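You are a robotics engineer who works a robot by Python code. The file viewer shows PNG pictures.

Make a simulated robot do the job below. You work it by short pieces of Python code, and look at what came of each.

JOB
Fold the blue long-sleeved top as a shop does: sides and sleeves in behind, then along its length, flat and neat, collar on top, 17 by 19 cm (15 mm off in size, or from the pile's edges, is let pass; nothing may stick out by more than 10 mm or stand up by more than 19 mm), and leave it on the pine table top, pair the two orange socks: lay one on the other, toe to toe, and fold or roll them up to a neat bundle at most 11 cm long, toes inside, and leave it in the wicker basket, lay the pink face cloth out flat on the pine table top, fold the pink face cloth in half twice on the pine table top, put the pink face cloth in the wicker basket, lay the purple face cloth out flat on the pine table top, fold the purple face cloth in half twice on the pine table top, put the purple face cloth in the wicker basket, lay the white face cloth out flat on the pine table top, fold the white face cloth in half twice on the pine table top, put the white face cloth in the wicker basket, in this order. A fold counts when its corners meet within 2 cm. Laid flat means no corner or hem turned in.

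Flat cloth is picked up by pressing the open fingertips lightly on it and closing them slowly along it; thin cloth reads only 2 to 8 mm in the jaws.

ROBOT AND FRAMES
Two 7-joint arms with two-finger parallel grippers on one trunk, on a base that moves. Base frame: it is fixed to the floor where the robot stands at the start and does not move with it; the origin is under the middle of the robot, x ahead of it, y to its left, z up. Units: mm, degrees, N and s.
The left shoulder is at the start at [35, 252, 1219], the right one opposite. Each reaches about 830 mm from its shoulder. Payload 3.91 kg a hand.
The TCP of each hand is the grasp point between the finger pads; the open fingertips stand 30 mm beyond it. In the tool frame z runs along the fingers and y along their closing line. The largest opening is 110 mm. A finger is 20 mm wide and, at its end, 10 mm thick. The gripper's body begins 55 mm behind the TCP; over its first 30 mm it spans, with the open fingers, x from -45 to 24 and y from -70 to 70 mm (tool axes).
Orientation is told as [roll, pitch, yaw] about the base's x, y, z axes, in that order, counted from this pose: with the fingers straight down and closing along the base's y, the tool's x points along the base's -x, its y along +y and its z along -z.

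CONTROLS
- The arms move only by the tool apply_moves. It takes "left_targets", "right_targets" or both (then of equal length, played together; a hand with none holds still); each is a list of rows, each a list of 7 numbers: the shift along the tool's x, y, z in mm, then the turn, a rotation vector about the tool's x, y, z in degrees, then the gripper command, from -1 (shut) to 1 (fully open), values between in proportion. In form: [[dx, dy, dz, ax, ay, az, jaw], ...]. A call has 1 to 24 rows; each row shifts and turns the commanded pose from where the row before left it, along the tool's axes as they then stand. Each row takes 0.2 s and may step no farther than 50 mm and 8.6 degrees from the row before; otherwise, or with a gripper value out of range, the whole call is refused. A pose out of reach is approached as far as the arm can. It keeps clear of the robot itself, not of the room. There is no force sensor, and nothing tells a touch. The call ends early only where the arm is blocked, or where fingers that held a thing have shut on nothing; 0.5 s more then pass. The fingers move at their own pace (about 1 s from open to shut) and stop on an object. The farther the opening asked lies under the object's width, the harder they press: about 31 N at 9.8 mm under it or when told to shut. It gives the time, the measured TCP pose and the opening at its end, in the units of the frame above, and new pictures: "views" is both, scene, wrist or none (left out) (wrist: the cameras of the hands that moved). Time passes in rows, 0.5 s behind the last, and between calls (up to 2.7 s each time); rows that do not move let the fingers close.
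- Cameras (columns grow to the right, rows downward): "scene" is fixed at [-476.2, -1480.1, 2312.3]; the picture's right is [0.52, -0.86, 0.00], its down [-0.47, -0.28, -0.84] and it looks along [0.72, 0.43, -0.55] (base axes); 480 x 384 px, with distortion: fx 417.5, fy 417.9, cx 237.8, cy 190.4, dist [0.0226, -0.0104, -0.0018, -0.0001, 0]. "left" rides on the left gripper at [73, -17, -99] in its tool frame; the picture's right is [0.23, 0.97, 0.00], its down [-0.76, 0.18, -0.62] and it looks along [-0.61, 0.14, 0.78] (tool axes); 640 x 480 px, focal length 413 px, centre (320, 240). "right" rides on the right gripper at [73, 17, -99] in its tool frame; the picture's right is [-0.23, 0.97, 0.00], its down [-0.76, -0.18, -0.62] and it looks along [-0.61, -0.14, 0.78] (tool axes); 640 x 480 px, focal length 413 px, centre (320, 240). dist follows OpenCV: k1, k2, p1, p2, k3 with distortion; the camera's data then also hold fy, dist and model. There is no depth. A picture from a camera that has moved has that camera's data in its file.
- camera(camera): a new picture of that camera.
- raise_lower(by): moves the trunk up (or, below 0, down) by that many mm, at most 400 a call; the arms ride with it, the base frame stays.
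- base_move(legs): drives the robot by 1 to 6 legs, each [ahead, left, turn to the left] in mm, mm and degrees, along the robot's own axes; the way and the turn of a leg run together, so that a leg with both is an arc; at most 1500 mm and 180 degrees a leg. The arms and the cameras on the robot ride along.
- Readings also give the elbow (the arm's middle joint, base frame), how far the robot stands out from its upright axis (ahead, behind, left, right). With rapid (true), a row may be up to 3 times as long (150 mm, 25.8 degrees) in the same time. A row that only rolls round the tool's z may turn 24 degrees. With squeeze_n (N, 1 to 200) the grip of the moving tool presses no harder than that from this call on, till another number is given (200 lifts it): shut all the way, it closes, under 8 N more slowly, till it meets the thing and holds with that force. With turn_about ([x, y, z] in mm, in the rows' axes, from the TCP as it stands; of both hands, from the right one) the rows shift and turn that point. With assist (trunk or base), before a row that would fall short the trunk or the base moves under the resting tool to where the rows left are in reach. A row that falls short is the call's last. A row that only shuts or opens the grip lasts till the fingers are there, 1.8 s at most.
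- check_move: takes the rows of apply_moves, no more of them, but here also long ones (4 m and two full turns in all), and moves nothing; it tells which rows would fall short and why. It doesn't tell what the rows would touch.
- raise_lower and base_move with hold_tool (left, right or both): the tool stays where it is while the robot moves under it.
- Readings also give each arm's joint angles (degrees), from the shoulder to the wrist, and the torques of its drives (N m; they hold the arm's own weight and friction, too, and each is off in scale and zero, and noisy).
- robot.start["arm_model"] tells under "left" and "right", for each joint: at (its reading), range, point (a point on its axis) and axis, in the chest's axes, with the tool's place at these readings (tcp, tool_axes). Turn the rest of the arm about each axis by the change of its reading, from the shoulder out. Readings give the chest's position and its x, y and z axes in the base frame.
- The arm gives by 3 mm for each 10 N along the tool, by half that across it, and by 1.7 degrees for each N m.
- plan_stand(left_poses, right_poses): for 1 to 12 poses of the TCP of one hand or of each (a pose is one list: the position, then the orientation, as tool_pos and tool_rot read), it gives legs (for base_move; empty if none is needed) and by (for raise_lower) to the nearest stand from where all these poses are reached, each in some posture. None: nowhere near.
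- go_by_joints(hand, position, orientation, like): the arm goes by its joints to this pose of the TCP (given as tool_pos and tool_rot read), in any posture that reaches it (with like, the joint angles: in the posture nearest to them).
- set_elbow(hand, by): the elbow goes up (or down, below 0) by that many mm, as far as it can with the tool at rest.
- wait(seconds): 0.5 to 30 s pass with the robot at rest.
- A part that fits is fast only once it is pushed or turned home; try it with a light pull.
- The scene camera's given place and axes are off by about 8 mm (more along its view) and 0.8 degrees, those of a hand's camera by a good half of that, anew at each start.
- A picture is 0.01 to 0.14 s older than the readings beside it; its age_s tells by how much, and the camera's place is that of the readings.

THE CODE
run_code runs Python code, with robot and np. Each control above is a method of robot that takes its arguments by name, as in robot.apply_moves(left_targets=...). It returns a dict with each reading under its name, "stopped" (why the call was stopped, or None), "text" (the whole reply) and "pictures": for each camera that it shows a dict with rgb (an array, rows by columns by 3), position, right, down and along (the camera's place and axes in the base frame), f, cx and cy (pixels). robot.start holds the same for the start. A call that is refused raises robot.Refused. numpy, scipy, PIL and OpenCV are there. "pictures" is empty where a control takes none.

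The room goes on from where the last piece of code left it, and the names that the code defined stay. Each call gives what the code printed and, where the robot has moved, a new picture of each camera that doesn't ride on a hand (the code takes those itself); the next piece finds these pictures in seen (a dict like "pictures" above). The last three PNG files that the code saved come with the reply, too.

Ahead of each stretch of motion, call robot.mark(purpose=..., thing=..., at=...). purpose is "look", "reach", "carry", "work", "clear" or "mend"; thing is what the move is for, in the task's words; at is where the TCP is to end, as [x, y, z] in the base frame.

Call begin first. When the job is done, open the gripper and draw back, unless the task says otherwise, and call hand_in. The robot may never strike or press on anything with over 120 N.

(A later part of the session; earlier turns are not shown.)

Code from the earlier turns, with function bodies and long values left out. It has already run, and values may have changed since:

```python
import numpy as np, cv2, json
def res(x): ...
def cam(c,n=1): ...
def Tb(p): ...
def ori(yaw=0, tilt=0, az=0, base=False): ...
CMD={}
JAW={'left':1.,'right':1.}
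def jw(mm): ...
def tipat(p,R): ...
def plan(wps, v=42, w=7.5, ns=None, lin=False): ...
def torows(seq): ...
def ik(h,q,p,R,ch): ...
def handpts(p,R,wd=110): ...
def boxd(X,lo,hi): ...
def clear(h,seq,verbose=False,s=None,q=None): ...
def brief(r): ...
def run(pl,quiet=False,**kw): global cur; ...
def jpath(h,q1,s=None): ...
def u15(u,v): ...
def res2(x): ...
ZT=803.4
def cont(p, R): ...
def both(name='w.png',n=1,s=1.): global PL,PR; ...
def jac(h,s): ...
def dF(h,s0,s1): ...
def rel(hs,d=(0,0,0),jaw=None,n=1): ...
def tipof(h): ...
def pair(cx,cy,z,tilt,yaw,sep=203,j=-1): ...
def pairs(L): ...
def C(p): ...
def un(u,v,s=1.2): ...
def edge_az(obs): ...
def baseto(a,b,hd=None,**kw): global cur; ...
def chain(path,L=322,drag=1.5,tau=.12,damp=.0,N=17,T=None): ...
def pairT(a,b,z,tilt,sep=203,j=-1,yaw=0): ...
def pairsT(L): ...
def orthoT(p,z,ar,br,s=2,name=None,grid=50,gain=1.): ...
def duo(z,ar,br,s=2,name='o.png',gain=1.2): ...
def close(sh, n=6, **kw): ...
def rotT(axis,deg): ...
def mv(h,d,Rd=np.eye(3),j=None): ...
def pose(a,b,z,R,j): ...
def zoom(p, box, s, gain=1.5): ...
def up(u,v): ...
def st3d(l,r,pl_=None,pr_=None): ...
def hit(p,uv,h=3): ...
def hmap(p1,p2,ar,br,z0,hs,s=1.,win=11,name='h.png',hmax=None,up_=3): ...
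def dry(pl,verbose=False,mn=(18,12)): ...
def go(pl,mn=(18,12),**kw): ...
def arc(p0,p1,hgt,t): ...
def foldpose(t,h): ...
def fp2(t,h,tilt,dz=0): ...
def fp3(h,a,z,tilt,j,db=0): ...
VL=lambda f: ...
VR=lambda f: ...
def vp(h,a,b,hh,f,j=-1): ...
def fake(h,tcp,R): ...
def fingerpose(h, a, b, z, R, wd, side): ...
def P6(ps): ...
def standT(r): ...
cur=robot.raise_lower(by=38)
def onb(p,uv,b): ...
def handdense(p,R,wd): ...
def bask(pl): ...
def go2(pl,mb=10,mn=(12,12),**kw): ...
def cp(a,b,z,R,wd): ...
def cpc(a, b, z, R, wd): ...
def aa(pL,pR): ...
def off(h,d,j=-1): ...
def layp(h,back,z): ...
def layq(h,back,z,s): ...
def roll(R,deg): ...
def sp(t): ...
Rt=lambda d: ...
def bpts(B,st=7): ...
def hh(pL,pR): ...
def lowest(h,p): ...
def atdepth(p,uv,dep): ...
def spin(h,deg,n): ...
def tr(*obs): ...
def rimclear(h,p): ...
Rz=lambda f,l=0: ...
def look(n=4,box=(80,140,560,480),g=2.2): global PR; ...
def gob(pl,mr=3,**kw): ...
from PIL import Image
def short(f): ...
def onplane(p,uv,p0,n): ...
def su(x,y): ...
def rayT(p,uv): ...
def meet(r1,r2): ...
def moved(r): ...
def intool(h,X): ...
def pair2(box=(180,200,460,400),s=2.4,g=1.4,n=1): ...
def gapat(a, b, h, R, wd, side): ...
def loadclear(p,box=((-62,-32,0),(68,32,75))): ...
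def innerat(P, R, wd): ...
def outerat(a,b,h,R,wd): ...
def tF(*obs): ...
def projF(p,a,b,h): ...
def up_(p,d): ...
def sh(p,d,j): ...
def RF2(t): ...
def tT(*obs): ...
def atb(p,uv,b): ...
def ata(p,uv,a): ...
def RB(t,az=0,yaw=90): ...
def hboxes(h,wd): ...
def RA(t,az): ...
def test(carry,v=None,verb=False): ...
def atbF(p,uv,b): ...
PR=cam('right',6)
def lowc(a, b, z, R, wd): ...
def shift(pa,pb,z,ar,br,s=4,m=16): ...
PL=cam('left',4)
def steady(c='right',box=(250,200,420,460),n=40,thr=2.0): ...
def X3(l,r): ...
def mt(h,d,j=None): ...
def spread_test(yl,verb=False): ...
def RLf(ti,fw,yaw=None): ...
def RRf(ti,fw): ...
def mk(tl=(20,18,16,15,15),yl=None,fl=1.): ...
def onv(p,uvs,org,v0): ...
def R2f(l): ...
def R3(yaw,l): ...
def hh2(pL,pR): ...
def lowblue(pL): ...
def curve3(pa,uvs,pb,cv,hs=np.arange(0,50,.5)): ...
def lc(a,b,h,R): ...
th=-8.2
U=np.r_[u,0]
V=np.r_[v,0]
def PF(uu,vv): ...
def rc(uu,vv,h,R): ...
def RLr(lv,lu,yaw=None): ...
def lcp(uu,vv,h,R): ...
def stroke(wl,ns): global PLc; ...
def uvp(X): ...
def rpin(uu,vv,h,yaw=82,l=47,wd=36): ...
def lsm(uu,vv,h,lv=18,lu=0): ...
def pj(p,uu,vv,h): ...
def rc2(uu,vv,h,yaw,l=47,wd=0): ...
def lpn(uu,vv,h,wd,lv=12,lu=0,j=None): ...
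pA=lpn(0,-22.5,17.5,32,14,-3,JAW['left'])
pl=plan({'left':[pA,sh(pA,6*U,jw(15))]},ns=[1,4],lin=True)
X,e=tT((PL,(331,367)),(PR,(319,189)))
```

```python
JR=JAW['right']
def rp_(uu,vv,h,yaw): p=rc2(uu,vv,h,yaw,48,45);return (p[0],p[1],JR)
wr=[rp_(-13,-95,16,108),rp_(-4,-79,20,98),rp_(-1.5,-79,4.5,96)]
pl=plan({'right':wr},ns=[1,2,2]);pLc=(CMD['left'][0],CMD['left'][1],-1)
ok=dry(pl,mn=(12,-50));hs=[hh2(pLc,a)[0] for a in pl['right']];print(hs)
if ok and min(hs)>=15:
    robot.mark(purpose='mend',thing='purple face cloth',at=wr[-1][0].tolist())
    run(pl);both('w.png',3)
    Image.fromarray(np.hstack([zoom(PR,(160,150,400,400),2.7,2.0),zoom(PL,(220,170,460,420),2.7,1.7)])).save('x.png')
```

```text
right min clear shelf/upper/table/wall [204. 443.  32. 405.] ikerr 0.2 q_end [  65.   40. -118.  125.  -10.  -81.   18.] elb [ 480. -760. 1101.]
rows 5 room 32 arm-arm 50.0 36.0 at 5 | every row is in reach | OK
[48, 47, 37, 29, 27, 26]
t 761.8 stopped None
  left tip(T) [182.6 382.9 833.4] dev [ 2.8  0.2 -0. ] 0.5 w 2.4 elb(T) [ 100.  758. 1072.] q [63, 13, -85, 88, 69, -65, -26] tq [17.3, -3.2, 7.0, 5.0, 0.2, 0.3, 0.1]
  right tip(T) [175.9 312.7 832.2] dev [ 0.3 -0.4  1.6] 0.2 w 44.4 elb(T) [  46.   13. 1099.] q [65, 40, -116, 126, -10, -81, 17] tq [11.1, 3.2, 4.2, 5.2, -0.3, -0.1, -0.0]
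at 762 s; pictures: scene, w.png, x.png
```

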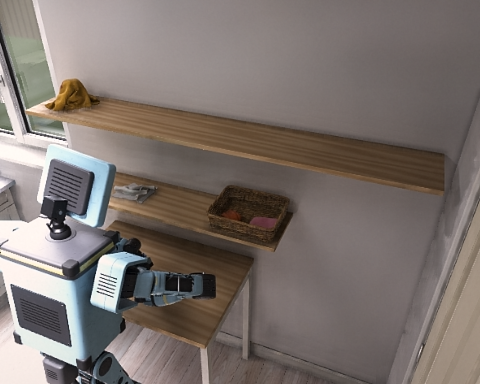

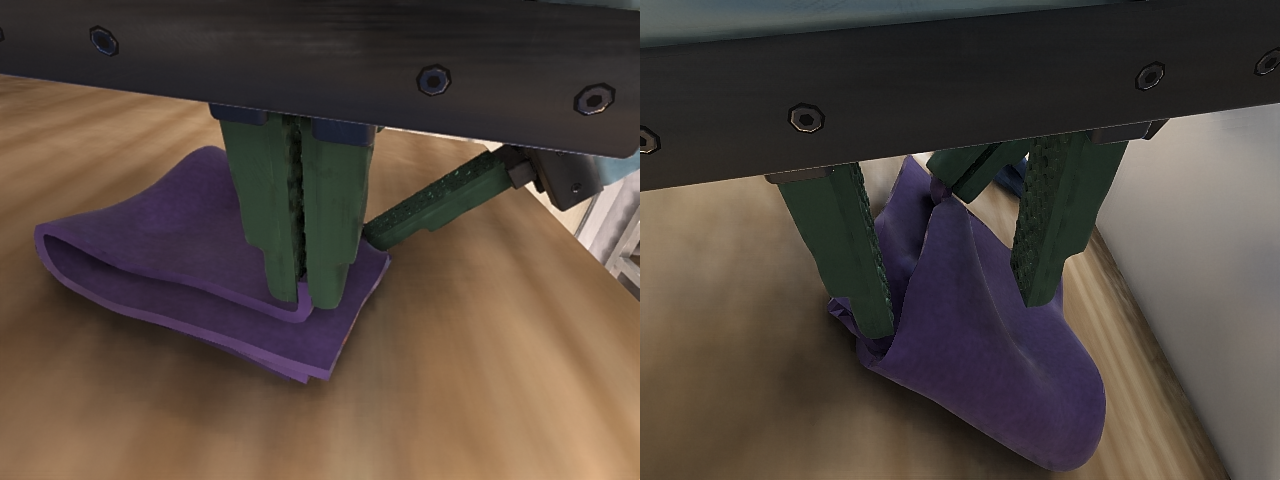

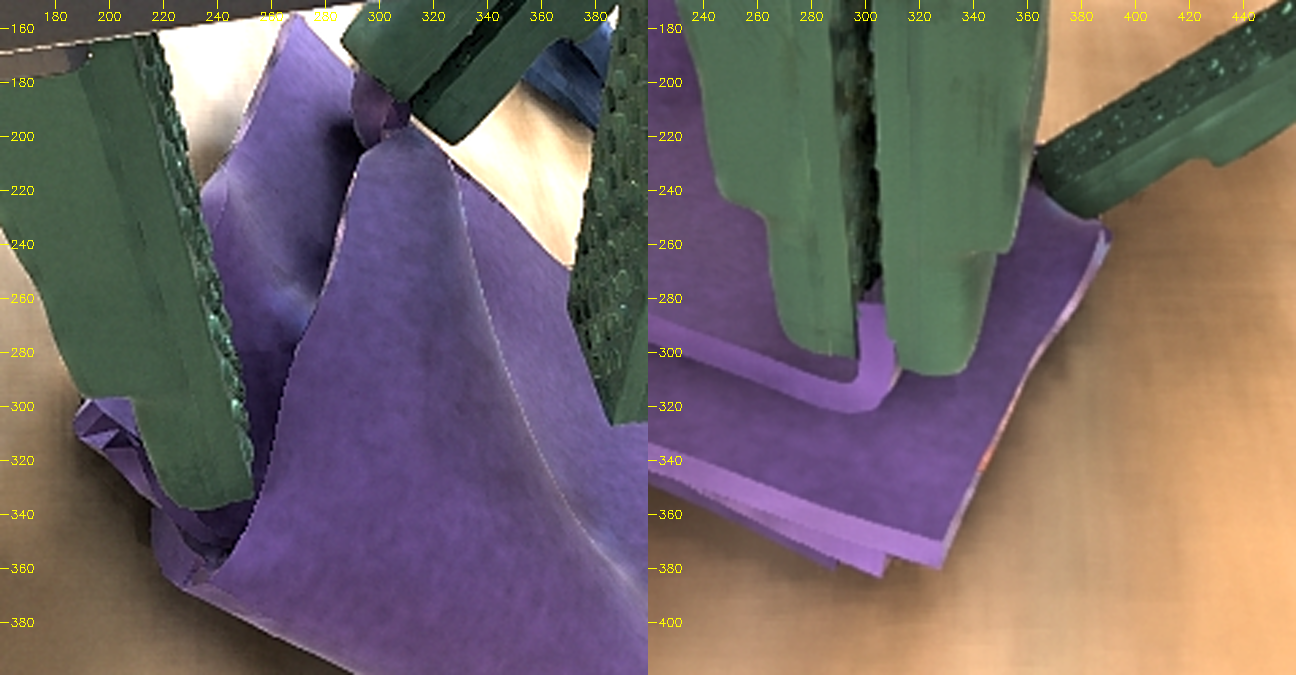

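```python
PLe=PL;PRe=PR
wr=[rp_(-3.5,-91,4.5,96)]
go(plan({'right':wr},ns=[3]),mn=(12,-50));both('w.png',3)
Image.fromarray(np.hstack([zoom(PR,(160,150,400,400),2.7,2.0),zoom(PL,(220,170,460,420),2.7,1.7)])).save('x.png')
```

```text
right min clear shelf/upper/table/wall [209. 463.  32. 405.] ikerr 0.0 q_end [  65.   42. -117.  126.  -11.  -80.   17.] elb [ 472. -773. 1103.]
rows 3 room 32 arm-arm 36.0 40.0 at 0 | every row is in reach | OK
t 762.7 stopped None
  left tip(T) [182.5 383.  833.2] dev [ 2.7  0.2 -0.2] 0.6 w 2.4 elb(T) [ 100.  758. 1072.] q [63, 13, -85, 88, 69, -65, -26] tq [18.3, -3.1, 6.9, 5.2, 0.1, 0.2, 0.1]
  right tip(T) [171.8 300.7 831.1] dev [-0.1 -0.9  0.5] 0.2 w 45.0 elb(T) [  42.    5. 1106.] q [65, 42, -118, 126, -11, -80, 18] tq [12.1, 3.0, 5.2, 4.9, -0.7, -0.2, -0.0]
at 763 s; pictures: scene, w.png, x.png
```

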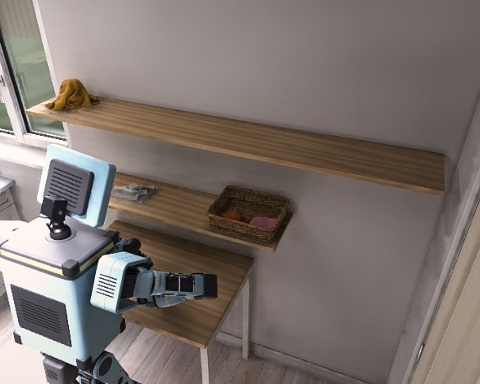

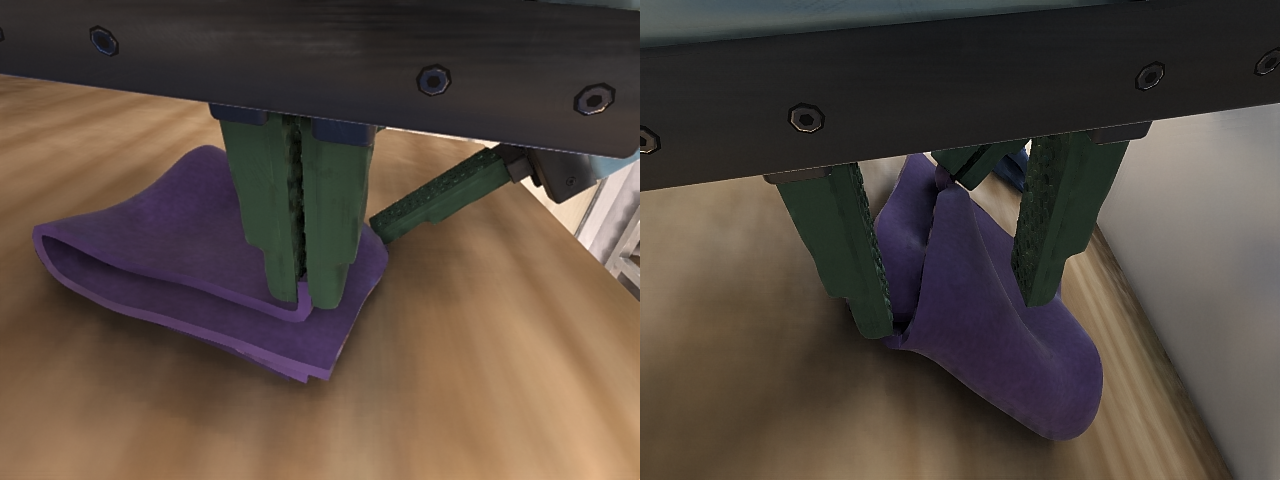

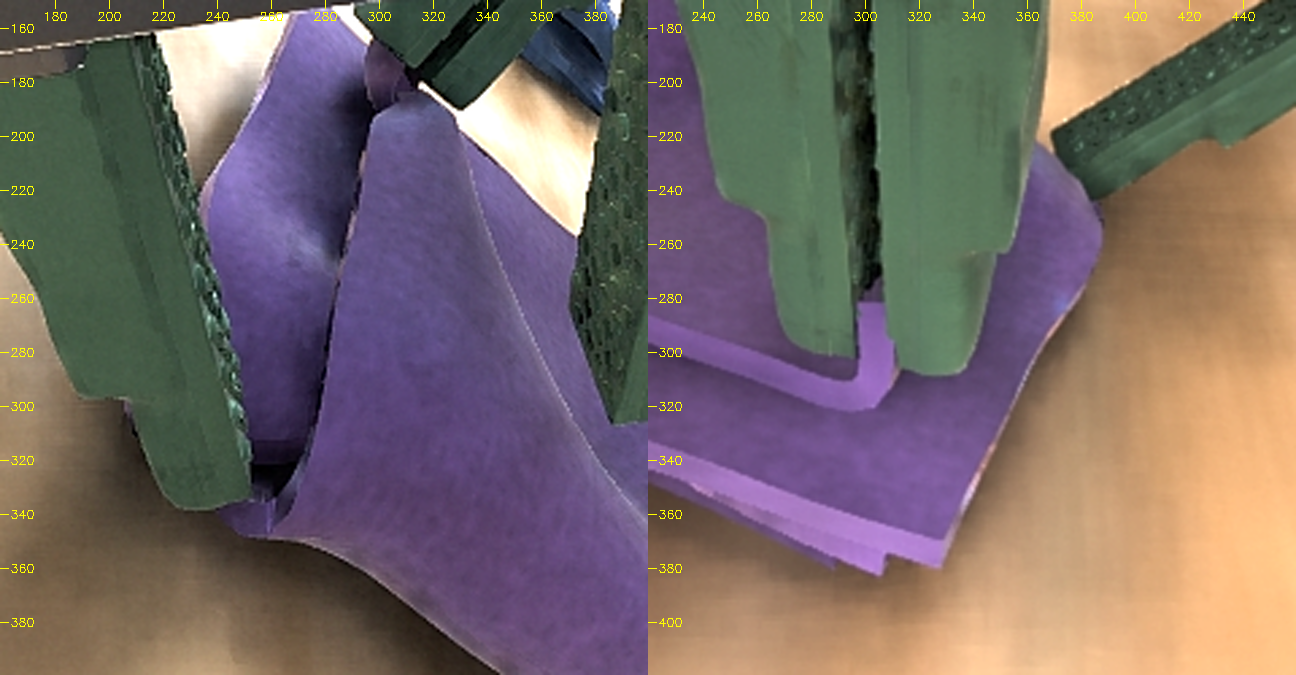

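```python
wr=[rp_(-8,-92,22,96),rp_(8,-97,38,96),rp_(17,-98,30,96),rp_(17,-98,8.5,96)]
pl=plan({'right':wr},ns=[2,1,1,3])
ok=dry(pl,mn=(12,-50));hs=[hh2(pLc,a)[0] for a in pl['right']];print(hs)
if ok and min(hs)>=15:
    robot.mark(purpose='mend',thing='purple face cloth',at=wr[-1][0].tolist())
    run(pl);both('w.png',3)
    Image.fromarray(np.hstack([zoom(PR,(120,150,400,430),2.4,2.0),zoom(PL,(180,150,460,430),2.4,1.7)])).save('x.png')
```

```text
right min clear shelf/upper/table/wall [209. 440.  32. 389.] ikerr 0.2 q_end [  67.   44. -117.  125.   -9.  -76.   17.] elb [ 476. -779. 1117.]
rows 7 room 36 arm-arm 46.0 45.0 at 7 | every row is in reach | OK
[37, 39, 41, 49, 49, 47, 46, 45]
t 764.4 stopped None
  left tip(T) [182.5 382.8 833.6] dev [2.7 0.1 0.2] 0.5 w 2.4 elb(T) [ 100.  758. 1072.] q [63, 13, -85, 88, 69, -65, -26] tq [17.4, -2.8, 6.9, 4.7, 0.2, 0.3, 0.1]
  right tip(T) [191.5 291.8 836.1] dev [0.3 0.1 1.5] 0.1 w 44.7 elb(T) [  43.   -3. 1117.] q [68, 44, -117, 125, -9, -76, 17] tq [12.5, 3.6, 5.1, 4.3, -0.6, -0.1, 0.0]
at 764 s; pictures: scene, w.png, x.png
```

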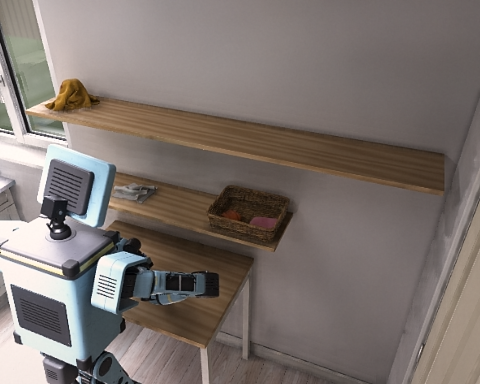

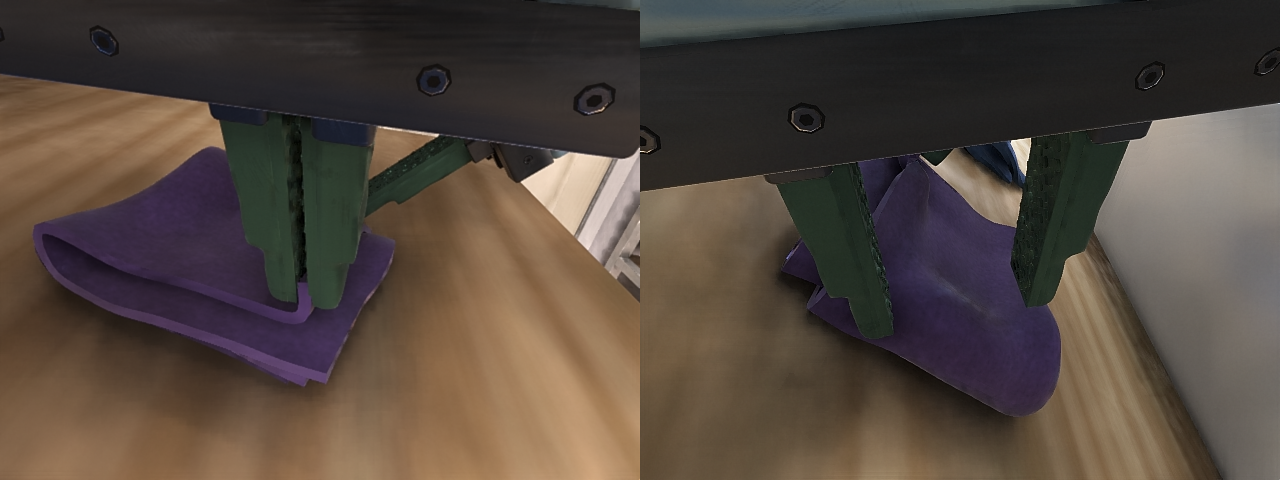

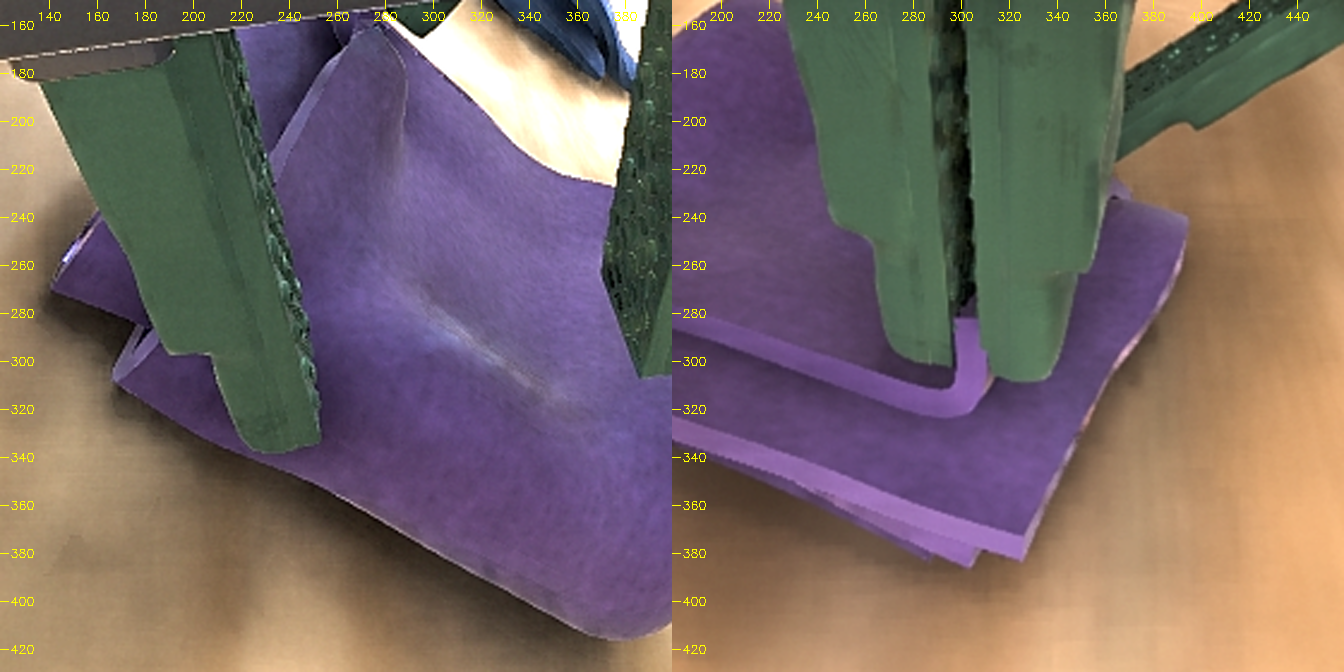

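```python
t0=Tb(tipof('left'));print(uvp(t0),t0[2]-ZT)
RLg=CMD['left'][1]
wl=[pose(*(t0+[0,0,-2]-12*U),RLg,jw(24)),pose(*(t0+[0,0,-4]-25*U+2*V),RLg,jw(24)),pose(*(t0+[0,0,-9]-25*U+2*V),RLg,jw(24)),pose(*(t0+[0,0,14]-22*U+8*V),RLg,jw(24)),pose(196,452,ZT+56,RLr(24,-3,-95),jw(24))]
pRc=(CMD['right'][0],CMD['right'][1],JR)
wr=[pRc,pRc,pRc,rp_(15,-97,24,95),rp_(12,-85,46,90)]
pl=plan({'left':wl,'right':wr},ns=[4,2,1,2,3])
ok=dry(pl,mn=(12,-50));hs=[hh2(a,b)[0] for a,b in zip(pl['left'],pl['right'])];print(hs,[lowblue(p) for p in pl['left']])
if ok and min(hs)>=15:
    robot.mark(purpose='clear',thing='purple face cloth',at=wl[-1][0].tolist())
    run(pl);both('w.png',5)
    Image.fromarray(np.hstack([zoom(PR,(140,170,340,370),3.3,2.0),zoom(PL,(270,210,470,410),3.3,1.9)])).save('x.png')
```

```text
[12.4 -4.5] 30.075330310308573
left min clear shelf/upper/table/wall [ 72. 443.  85. 324.] ikerr 0.2 q_end [ 64.  24. -82.  97.  72. -67. -26.] elb [ 404.   44. 1089.]
right min clear shelf/upper/table/wall [197. 443.  36. 389.] ikerr 0.2 q_end [  69.   41. -113.  130.   -2.  -88.   17.] elb [ 487. -763. 1116.]
rows 12 room 36 arm-arm 45.0 45.0 at 2 | every row is in reach | OK
[45, 45, 45, 45, 45, 46, 47, 48, 49, 52, 61, 78, 100] [96, 96, 95, 95, 94, 93, 115, 110, 109, 110, 116, 121, 121]
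t 767.3 stopped None
  left tip(T) [198.  452.3 860.3] dev [1.8 0.4 0.9] 0.3 w 23.4 elb(T) [  93.  822. 1090.] q [65, 24, -82, 97, 72, -67, -26] tq [18.2, -1.8, 7.0, 4.5, 0.1, 0.2, 0.1]
  right tip(T) [187.5 302.5 873.4] dev [-0.6 -0.7  1.4] 0.1 w 45.0 elb(T) [  54.   10. 1115.] q [68, 41, -112, 130, -3, -88, 17] tq [12.5, 2.4, 5.4, 4.4, -0.8, -0.3, -0.0]
at 767 s; pictures: scene, w.png, x.png
```

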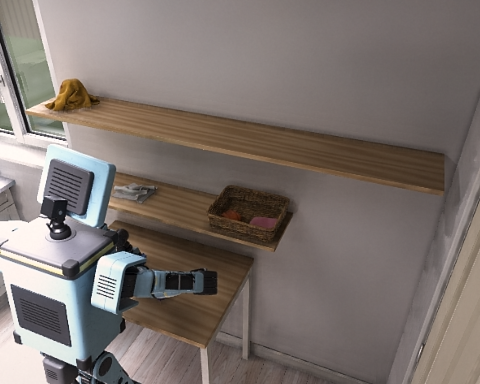

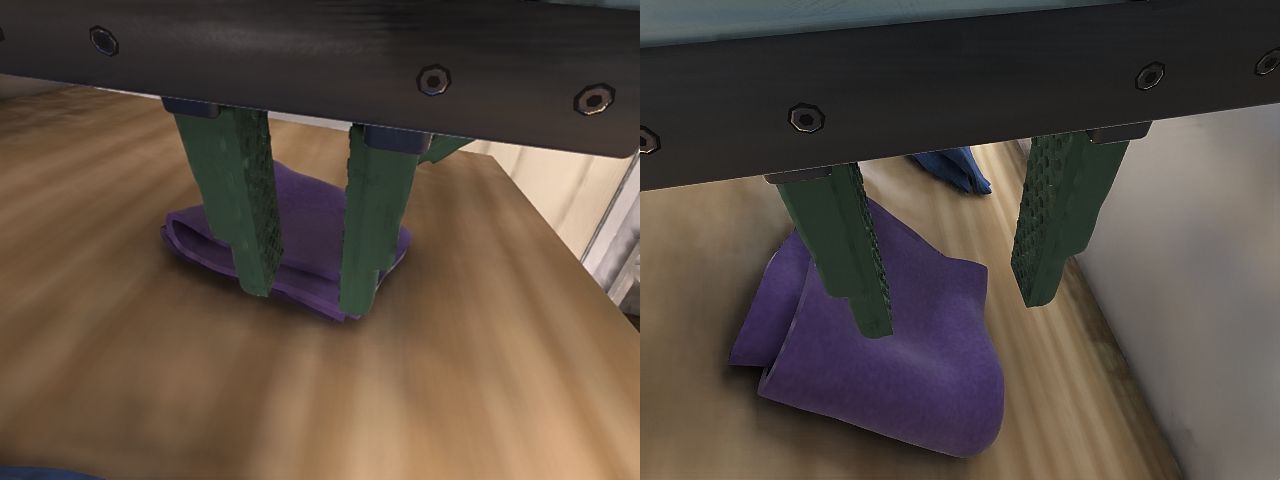

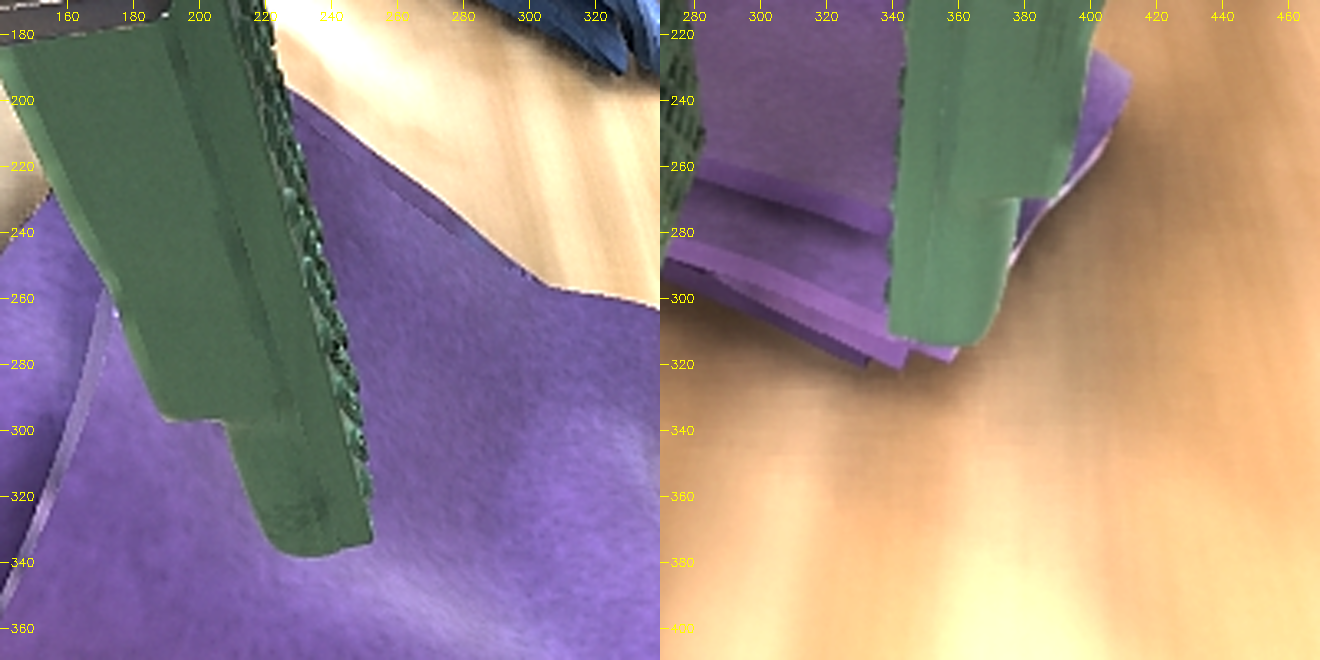

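```python
wl=[mv('left',(0,6,4),j=jw(64))]
wr=[rp_(-12,-72,46,86)]
pl=plan({'left':wl,'right':wr},ns=[3])
robot.mark(purpose='look',thing='purple face cloth',at=wl[-1][0].tolist())
go(pl,mn=(12,12));both('w.png',5)
Image.fromarray(np.hstack([zoom(PR,(170,170,370,370),3.3,2.0),zoom(PL,(250,210,450,410),3.3,1.9)])).save('x.png')
```

```text
left min clear shelf/upper/table/wall [ 69. 439. 120. 324.] ikerr 0.0 q_end [ 65.  25. -82.  98.  73. -67. -26.] elb [ 403.   49. 1092.]
right min clear shelf/upper/table/wall [197. 446.  74. 393.] ikerr 0.3 q_end [  64.   36. -111.  131.   -3.  -97.   20.] elb [ 486. -740. 1093.]
rows 3 room 69 arm-arm 104.0 97.0 at 3 | every row is in reach | OK
t 768.3 stopped None
  left tip(T) [198.1 458.3 863.5] dev [1.9 0.3 0.1] 0.3 w 64.2 elb(T) [  92.  827. 1092.] q [65, 25, -82, 98, 73, -67, -26] tq [17.2, -0.9, 7.3, 4.8, 0.2, 0.3, 0.1]
  right tip(T) [165.8 317.6 873.3] dev [-0.4 -0.5  1.3] 0.2 w 45.0 elb(T) [  60.   35. 1095.] q [65, 36, -112, 131, -3, -97, 20] tq [12.4, 2.1, 5.4, 4.4, -0.7, -0.2, -0.0]
at 768 s; pictures: scene, w.png, x.png
```

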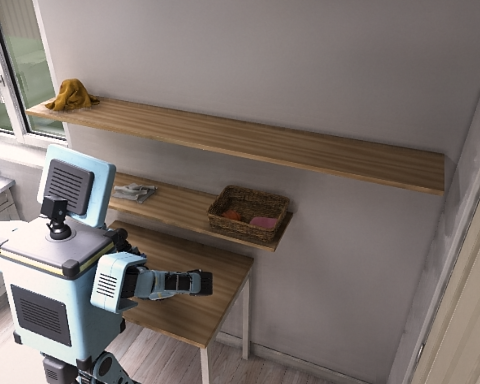

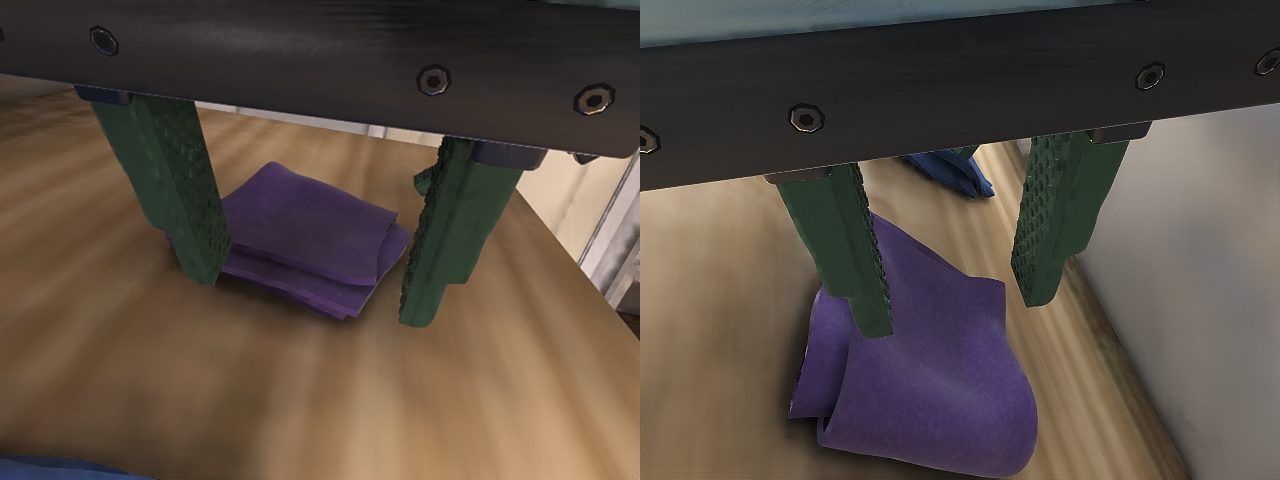

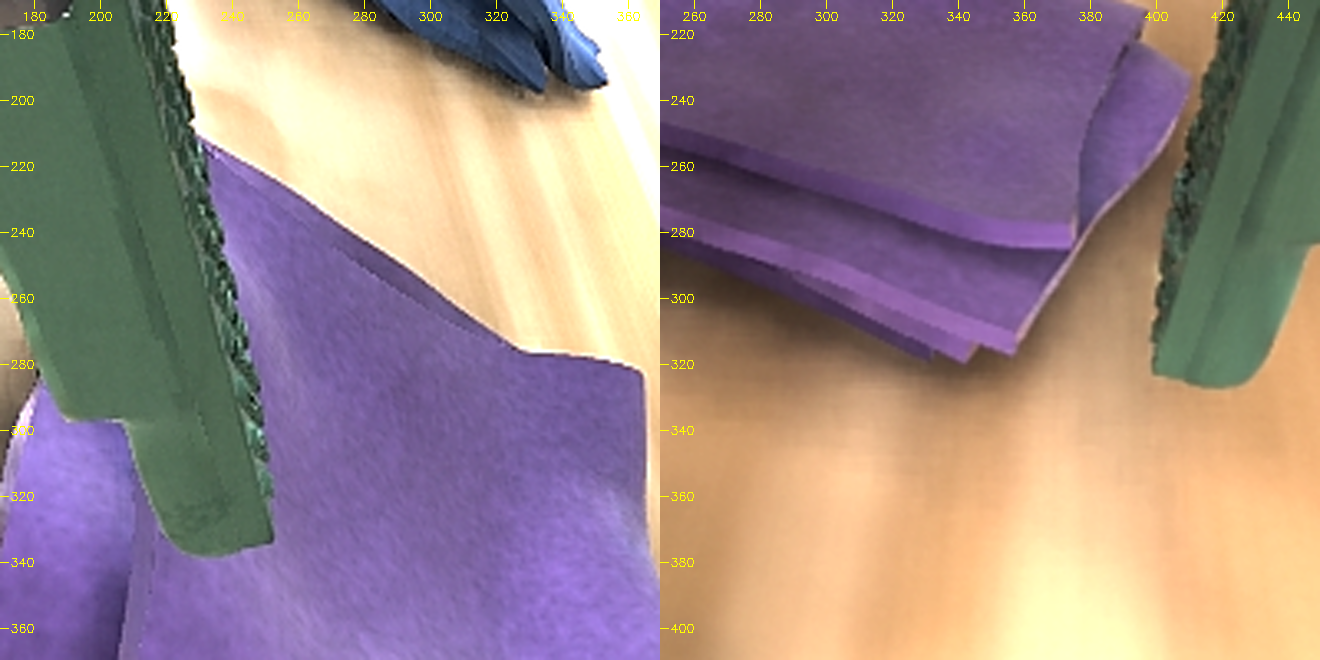

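```python
print('bottom',uvp(hit(PL,[(331.5,319)],1)),'top1',uvp(hit(PL,[(342,319.5)],5.5)),'inner',uvp(hit(PL,[(357,317)],12)))
r_=curve3(PL,[(374,277),(350,276),(330,271),(300,262),(270,253)],PR,[(212,200),(234,216),(260,237),(285,255),(305,267),(327,276)],np.arange(8,45,.25))
for r in r_: print('outer end hem',uvp(r[:2]),r[2:])
r_=curve3(PL,[(358,310),(330,302),(300,291),(270,280)],PR,[(205,196),(230,211),(255,225),(280,242),(305,260),(327,276)],np.arange(8,45,.25))
for r in r_: print('inner end hem',uvp(r[:2]),r[2:])
for h in (24,26,28,30): print(h,uvp(hit(PL,[(374,277)],h)))
```

```text
bottom [[15.5 15.5]] top1 [[ 9.5 19. ]] inner [[ 2. 22.]]
outer end hem [-1.2  7.2] (np.float64(28.75), np.float64(0.3))
outer end hem [11.   8.8] (np.float64(26.5), np.float64(0.4))
outer end hem [22.2  7. ] (np.float64(25.25), np.float64(0.4))
outer end hem [40.   4.1] (np.float64(24.0), np.float64(0.4))
outer end hem [58.4  2.2] (np.float64(23.5), np.float64(0.3))
inner end hem [ 2.3 23.4] (np.float64(17.5), np.float64(0.4))
inner end hem [17.  22.9] (np.float64(17.25), np.float64(0.4))
inner end hem [33.6 21.7] (np.float64(18.0), np.float64(0.5))
inner end hem [51.3 19.4] (np.float64(18.0), np.float64(0.2))
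24 [[-1.1 -0.5]]
26 [[-1.2  2.8]]
28 [[-1.3  6. ]]
30 [[-1.3  9.2]]
at 768 s; pictures: none, as the robot has not moved
```

```python
rot=14.5;Rz=np.array([[np.cos(np.radians(rot)),-np.sin(np.radians(rot))],[np.sin(np.radians(rot)),np.cos(np.radians(rot))]])
Pp=PF(48,-36);Cl=PF(-1.5,-3)      # press point; point of the top hem where the clamp goes
Pe=np.array([-31,205])+Rz@(Pp-Cl);print(Pp,Pe)
for nm,q in (('bottom',(15.5,15.5)),('inner',(2,22.5)),('outer',(-1.5,7.5)),('tab',(-12,-92)),('spine',(5,-103)),('farleft',(135,0))): print(nm,(Pe+Rz@(PF(*q)-Pp)).round())
def prs(q,h,yaw,l=40,wd=45):
    k=wd/2+8;qq=np.array(q)+k*np.cos(np.radians(l))*np.array([np.cos(np.radians(yaw-90)),np.sin(np.radians(yaw-90))])
    return pose(*qq,ZT+h+k*np.sin(np.radians(l)),R3(yaw,l),JR)
y0=80
w1=[prs(Pp,36,y0+2,42),prs(Pp,12.5,y0)]
pl1=plan({'right':w1},ns=[3,2]);dry(pl1,mn=(12,12))
w2=[prs(Pp+(Pe-Pp)*f,12.5,y0+rot*f) for f in (.5,1)]
_=clear('right',w1+w2,True)
```

```text
[210.37 346.52] [ 21.82 177.63]
bottom [-16. 225.]
inner [-30. 231.]
outer [-32. 215.]
tab [-32. 115.]
spine [-14. 106.]
farleft [104. 223.]
right min clear shelf/upper/table/wall [168. 441.  52. 343.] ikerr 0.3 q_end [  66.   29. -104.  113.   13.  -88.   18.] elb [ 504. -700. 1093.]
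rows 5 room 52 arm-arm 97.0 52.0 at 4 | every row is in reach | OK
[213. 346. 882.] [168. 441.  73. 345.   0.] [  68.   30. -104.  118.   12.  -89.   17.] [  85.   66. 1103.]
[214. 346. 858.] [174. 451.  52. 343.   0.] [  66.   29. -104.  113.   13.  -88.   18.] [  82.   72. 1093.]
[120. 262. 858.] [233. 466.  52. 438.   0.] [  64.   48. -114.  133.   -2.  -85.   18.] [  21.  -21. 1112.]
[ 26. 178. 858.] [327. 493.  80. 532.   0.] [  59.   70. -128.  142.  -26.  -72.   17.] [ -80.  -97. 1160.]
right min clear shelf/upper/table/wall [168. 441.  52. 343.] ikerr 0.0 q_end [  59.   70. -128.  142.  -26.  -72.   17.] elb [ 368. -891. 1160.]
at 768 s; pictures: scene
```

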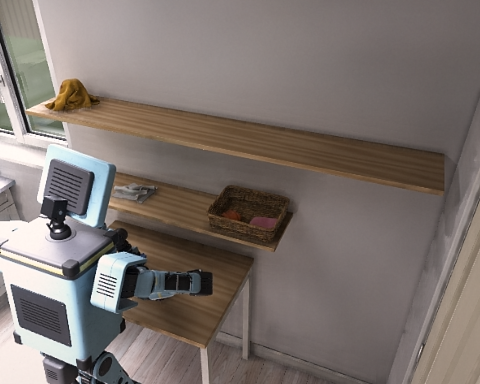

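```python
robot.mark(purpose='reach',thing='purple face cloth',at=w1[-1][0].tolist())
run(pl1);p0=cam('right');p0l=cam('left')
w2=[prs(Pp+(Pe-Pp)*f,12.5,y0+rot*f) for f in (.08,.5,.9,.98)]
pl=plan({'right':w2},ns=[2,4,4,2])
robot.mark(purpose='carry',thing='purple face cloth',at=w2[-1][0].tolist())
go(pl,mn=(12,12));both('w.png',3)
Image.fromarray(np.hstack([zoom(p0,(0,150,440,480),1.5,1.6),zoom(PR,(0,150,440,480),1.5,1.6)])).save('x.png')
```

```text
t 769.7 stopped None
  left tip(T) [198.1 458.3 863.6] dev [1.9 0.3 0.2] 0.3 w 64.2 elb(T) [  92.  827. 1092.] q [65, 25, -82, 98, 73, -67, -26] tq [17.6, -1.1, 7.3, 4.6, 0.2, 0.3, 0.0]
  right tip(T) [233.3 342.2 836.7] dev [-0.1 -0.3  1.1] 0.1 w 44.7 elb(T) [  82.   71. 1093.] q [66, 29, -104, 114, 13, -88, 18] tq [14.5, 1.4, 5.8, 4.3, -0.4, -0.2, 0.0]
right min clear shelf/upper/table/wall [174. 451.  52. 343.] ikerr 0.2 q_end [  59.   69. -127.  141.  -25.  -72.   17.] elb [ 372. -888. 1157.]
rows 12 room 52 arm-arm 53.0 60.0 at 0 | every row is in reach | OK
t 772.5 stopped None
  left tip(T) [198.2 458.5 863.5] dev [2.  0.5 0.1] 0.3 w 64.2 elb(T) [  92.  829. 1092.] q [65, 25, -82, 98, 73, -67, -26] tq [17.4, -1.4, 7.2, 4.6, 0.2, 0.3, 0.1]
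  right tip(T) [ 48.6 183.  836.4] dev [-0.4  0.2  0.8] 0.2 w 44.7 elb(T) [ -83.  -97. 1155.] q [56, 70, -124, 142, -25, -72, 16] tq [5.6, 7.1, 2.0, 5.6, -0.4, -0.2, 0.0]
at 773 s; pictures: scene, w.png, x.png
```

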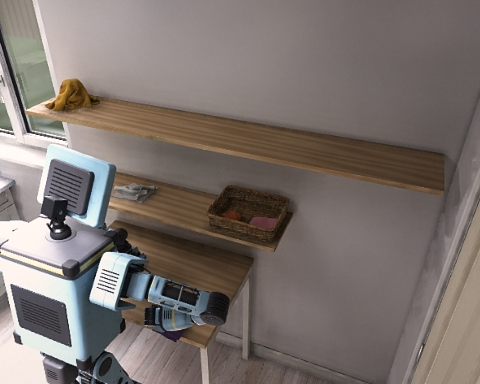

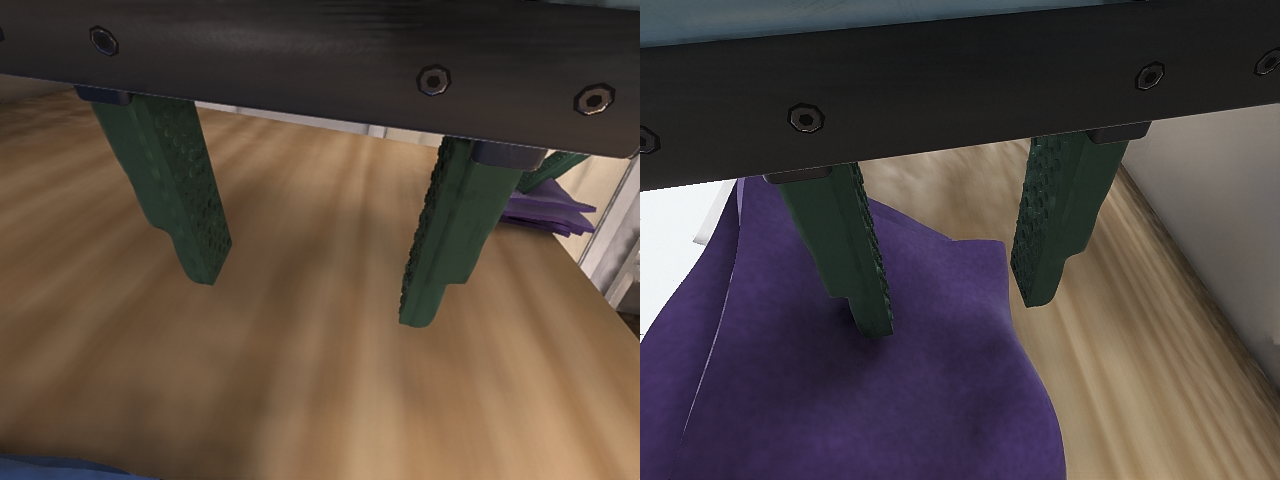

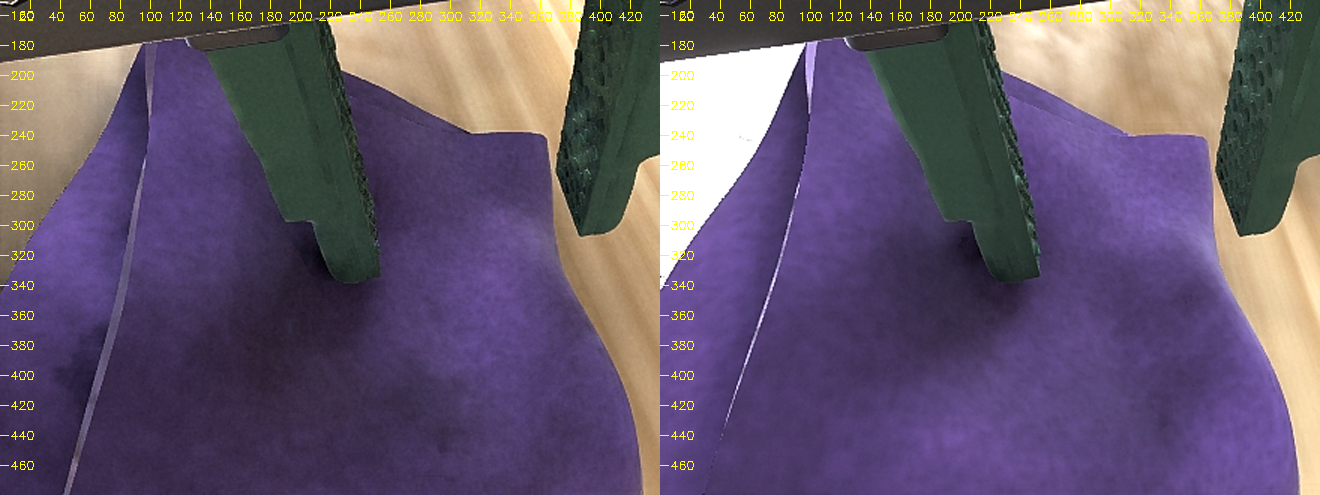

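```python
both('w.png',8);Image.fromarray(zoom(PL,(490,160,630,270),8,1.8)).save('x.png')
print('edge',hit(PL,[(556,237),(590,275),(630,322)],0))
```

```text
edge [[ -2.9 227.7]
 [ -4.5 291.1]
 [ -4.3 347.6]]
at 773 s; pictures: w.png, x.png
```

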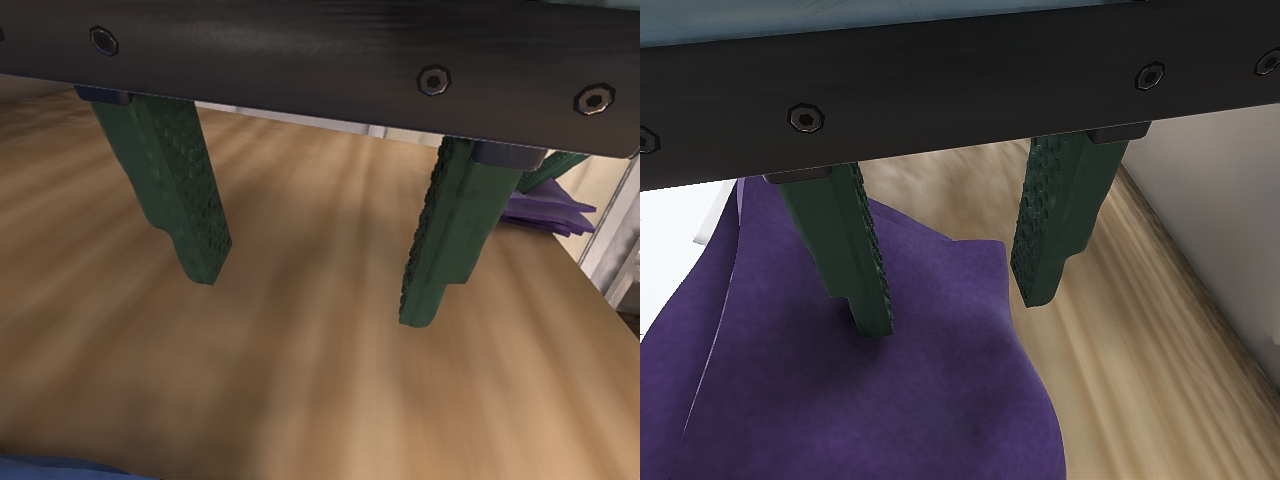

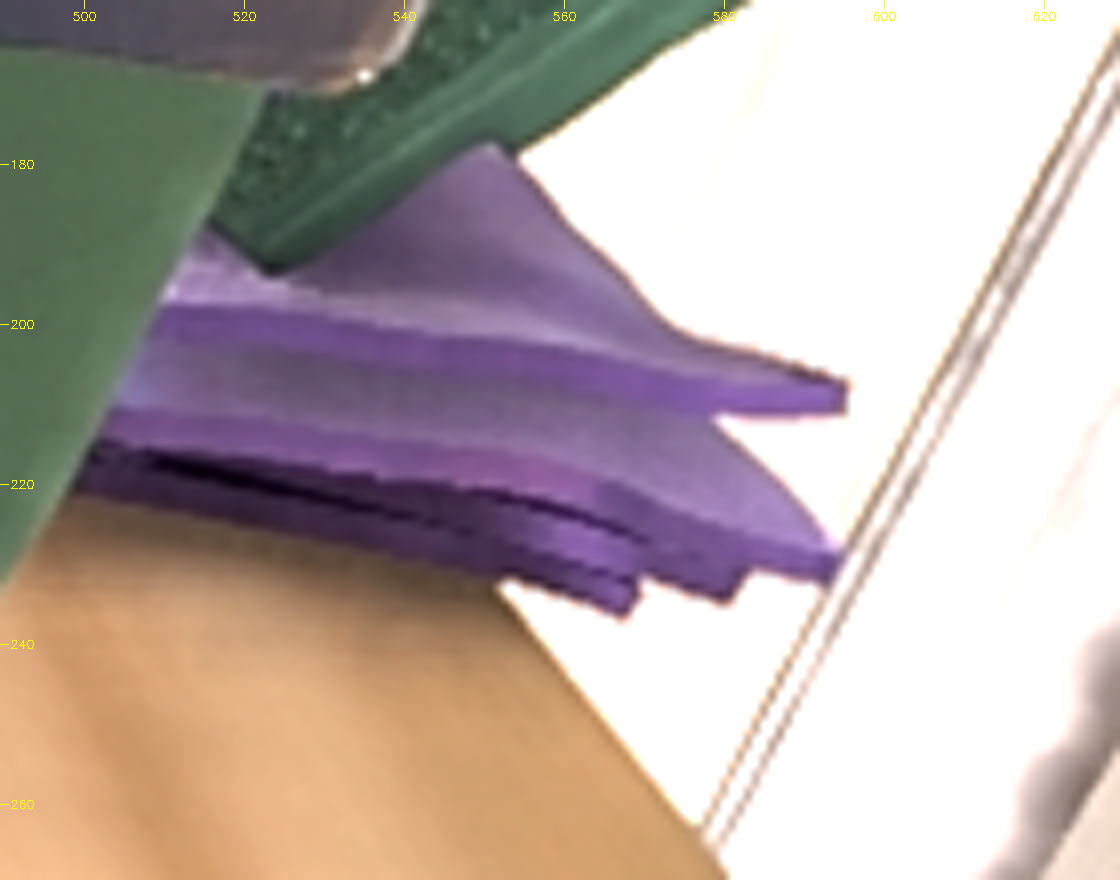

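```python
for L in (55,62,68,75):
    Rg=ori(95,L,5)
    seq=[prs(Pe+[-2,0],12.5,94.5),gapat(14,190,35,ori(95,48,5),48,1),gapat(-48,205,28,Rg,56,1),gapat(-55,205,-4,Rg,60,1),gapat(-30,205,-22,Rg,60,1),gapat(-10,205,-14,Rg,52,1),gapat(-4,205,2,Rg,10,1)]
    print(L);dry(plan({'right':seq},v=30),mn=(5,12))
```

```text
55
right min clear shelf/upper/table/wall [324. 499.  78. 529.] ikerr 0.1 q_end [  39.   59. -128.  131.  -55.  -88.   27.] elb [ 354. -861. 1085.]
rows 7 room 88 arm-arm 246.0 252.0 at 0 | every row is in reach | OK
62
right min clear shelf/upper/table/wall [324. 499.  78. 529.] ikerr 0.1 q_end [  36.   57. -128.  126.  -63.  -92.   30.] elb [ 349. -853. 1071.]
rows 8 room 86 arm-arm 246.0 252.0 at 0 | every row is in reach | OK
68
right min clear shelf/upper/table/wall [324. 499.  78. 529.] ikerr 0.1 q_end [  34.   54. -128.  121.  -68.  -96.   32.] elb [ 346. -845. 1059.]
rows 8 room 87 arm-arm 246.0 252.0 at 0 | every row is in reach | OK
75
right min clear shelf/upper/table/wall [324. 499.  78. 529.] ikerr 0.2 q_end [  32.   52. -128.  115.  -74. -100.   35.] elb [ 341. -836. 1045.]
rows 9 room 87 arm-arm 246.0 252.0 at 0 | every row is in reach | OK
at 773 s; pictures: scene
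```

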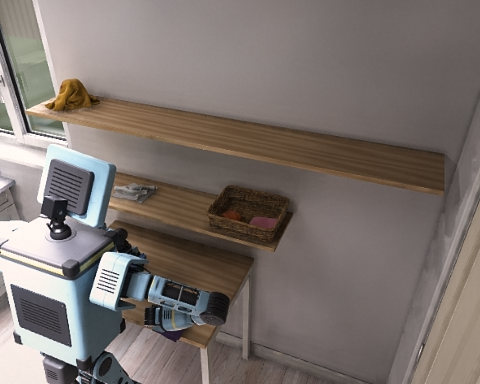

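```python
Rg=ori(94,75,4)
seq=[prs(Pe+[-2.5,0],12.5,94.5),gapat(16,186,36,ori(94.5,47,4.5),48,1),gapat(-44,201,34,ori(94,66,4),56,1),gapat(-56,202,0,Rg,58,1)]
pl=plan({'right':seq},ns=[2,2,3,2])
robot.mark(purpose='reach',thing='purple face cloth',at=gapat(-3,203,-1,Rg,10,1)[0].tolist())
go(pl,mn=(12,12));both('w.png',4)
Image.fromarray(np.hstack([zoom(PL,(490,160,640,280),4.5,1.8),zoom(PR,(220,210,490,450),2.25,1.6)])).save('x.png')
```

```text
right min clear shelf/upper/table/wall [324. 499.  78. 529.] ikerr 0.2 q_end [  26.   53. -129.  118.  -80. -105.   31.] elb [ 317. -843. 1043.]
rows 9 room 79 arm-arm 246.0 249.0 at 0 | every row is in reach | OK
t 774.8 stopped None
  left tip(T) [198.1 458.3 863.8] dev [1.9 0.3 0.4] 0.3 w 64.2 elb(T) [  92.  827. 1092.] q [65, 25, -82, 98, 73, -67, -26] tq [17.9, -0.6, 7.5, 4.6, 0.2, 0.3, 0.1]
  right tip(T) [-48.8 202.7 832. ] dev [-0.3  0.1  0.5] 0.2 w 56.7 elb(T) [-158.  -53. 1051.] q [16, 56, -116, 118, -84, -98, 30] tq [1.2, 9.0, -0.4, 6.3, -0.8, -0.4, -0.1]
at 775 s; pictures: scene, w.png, x.png
```

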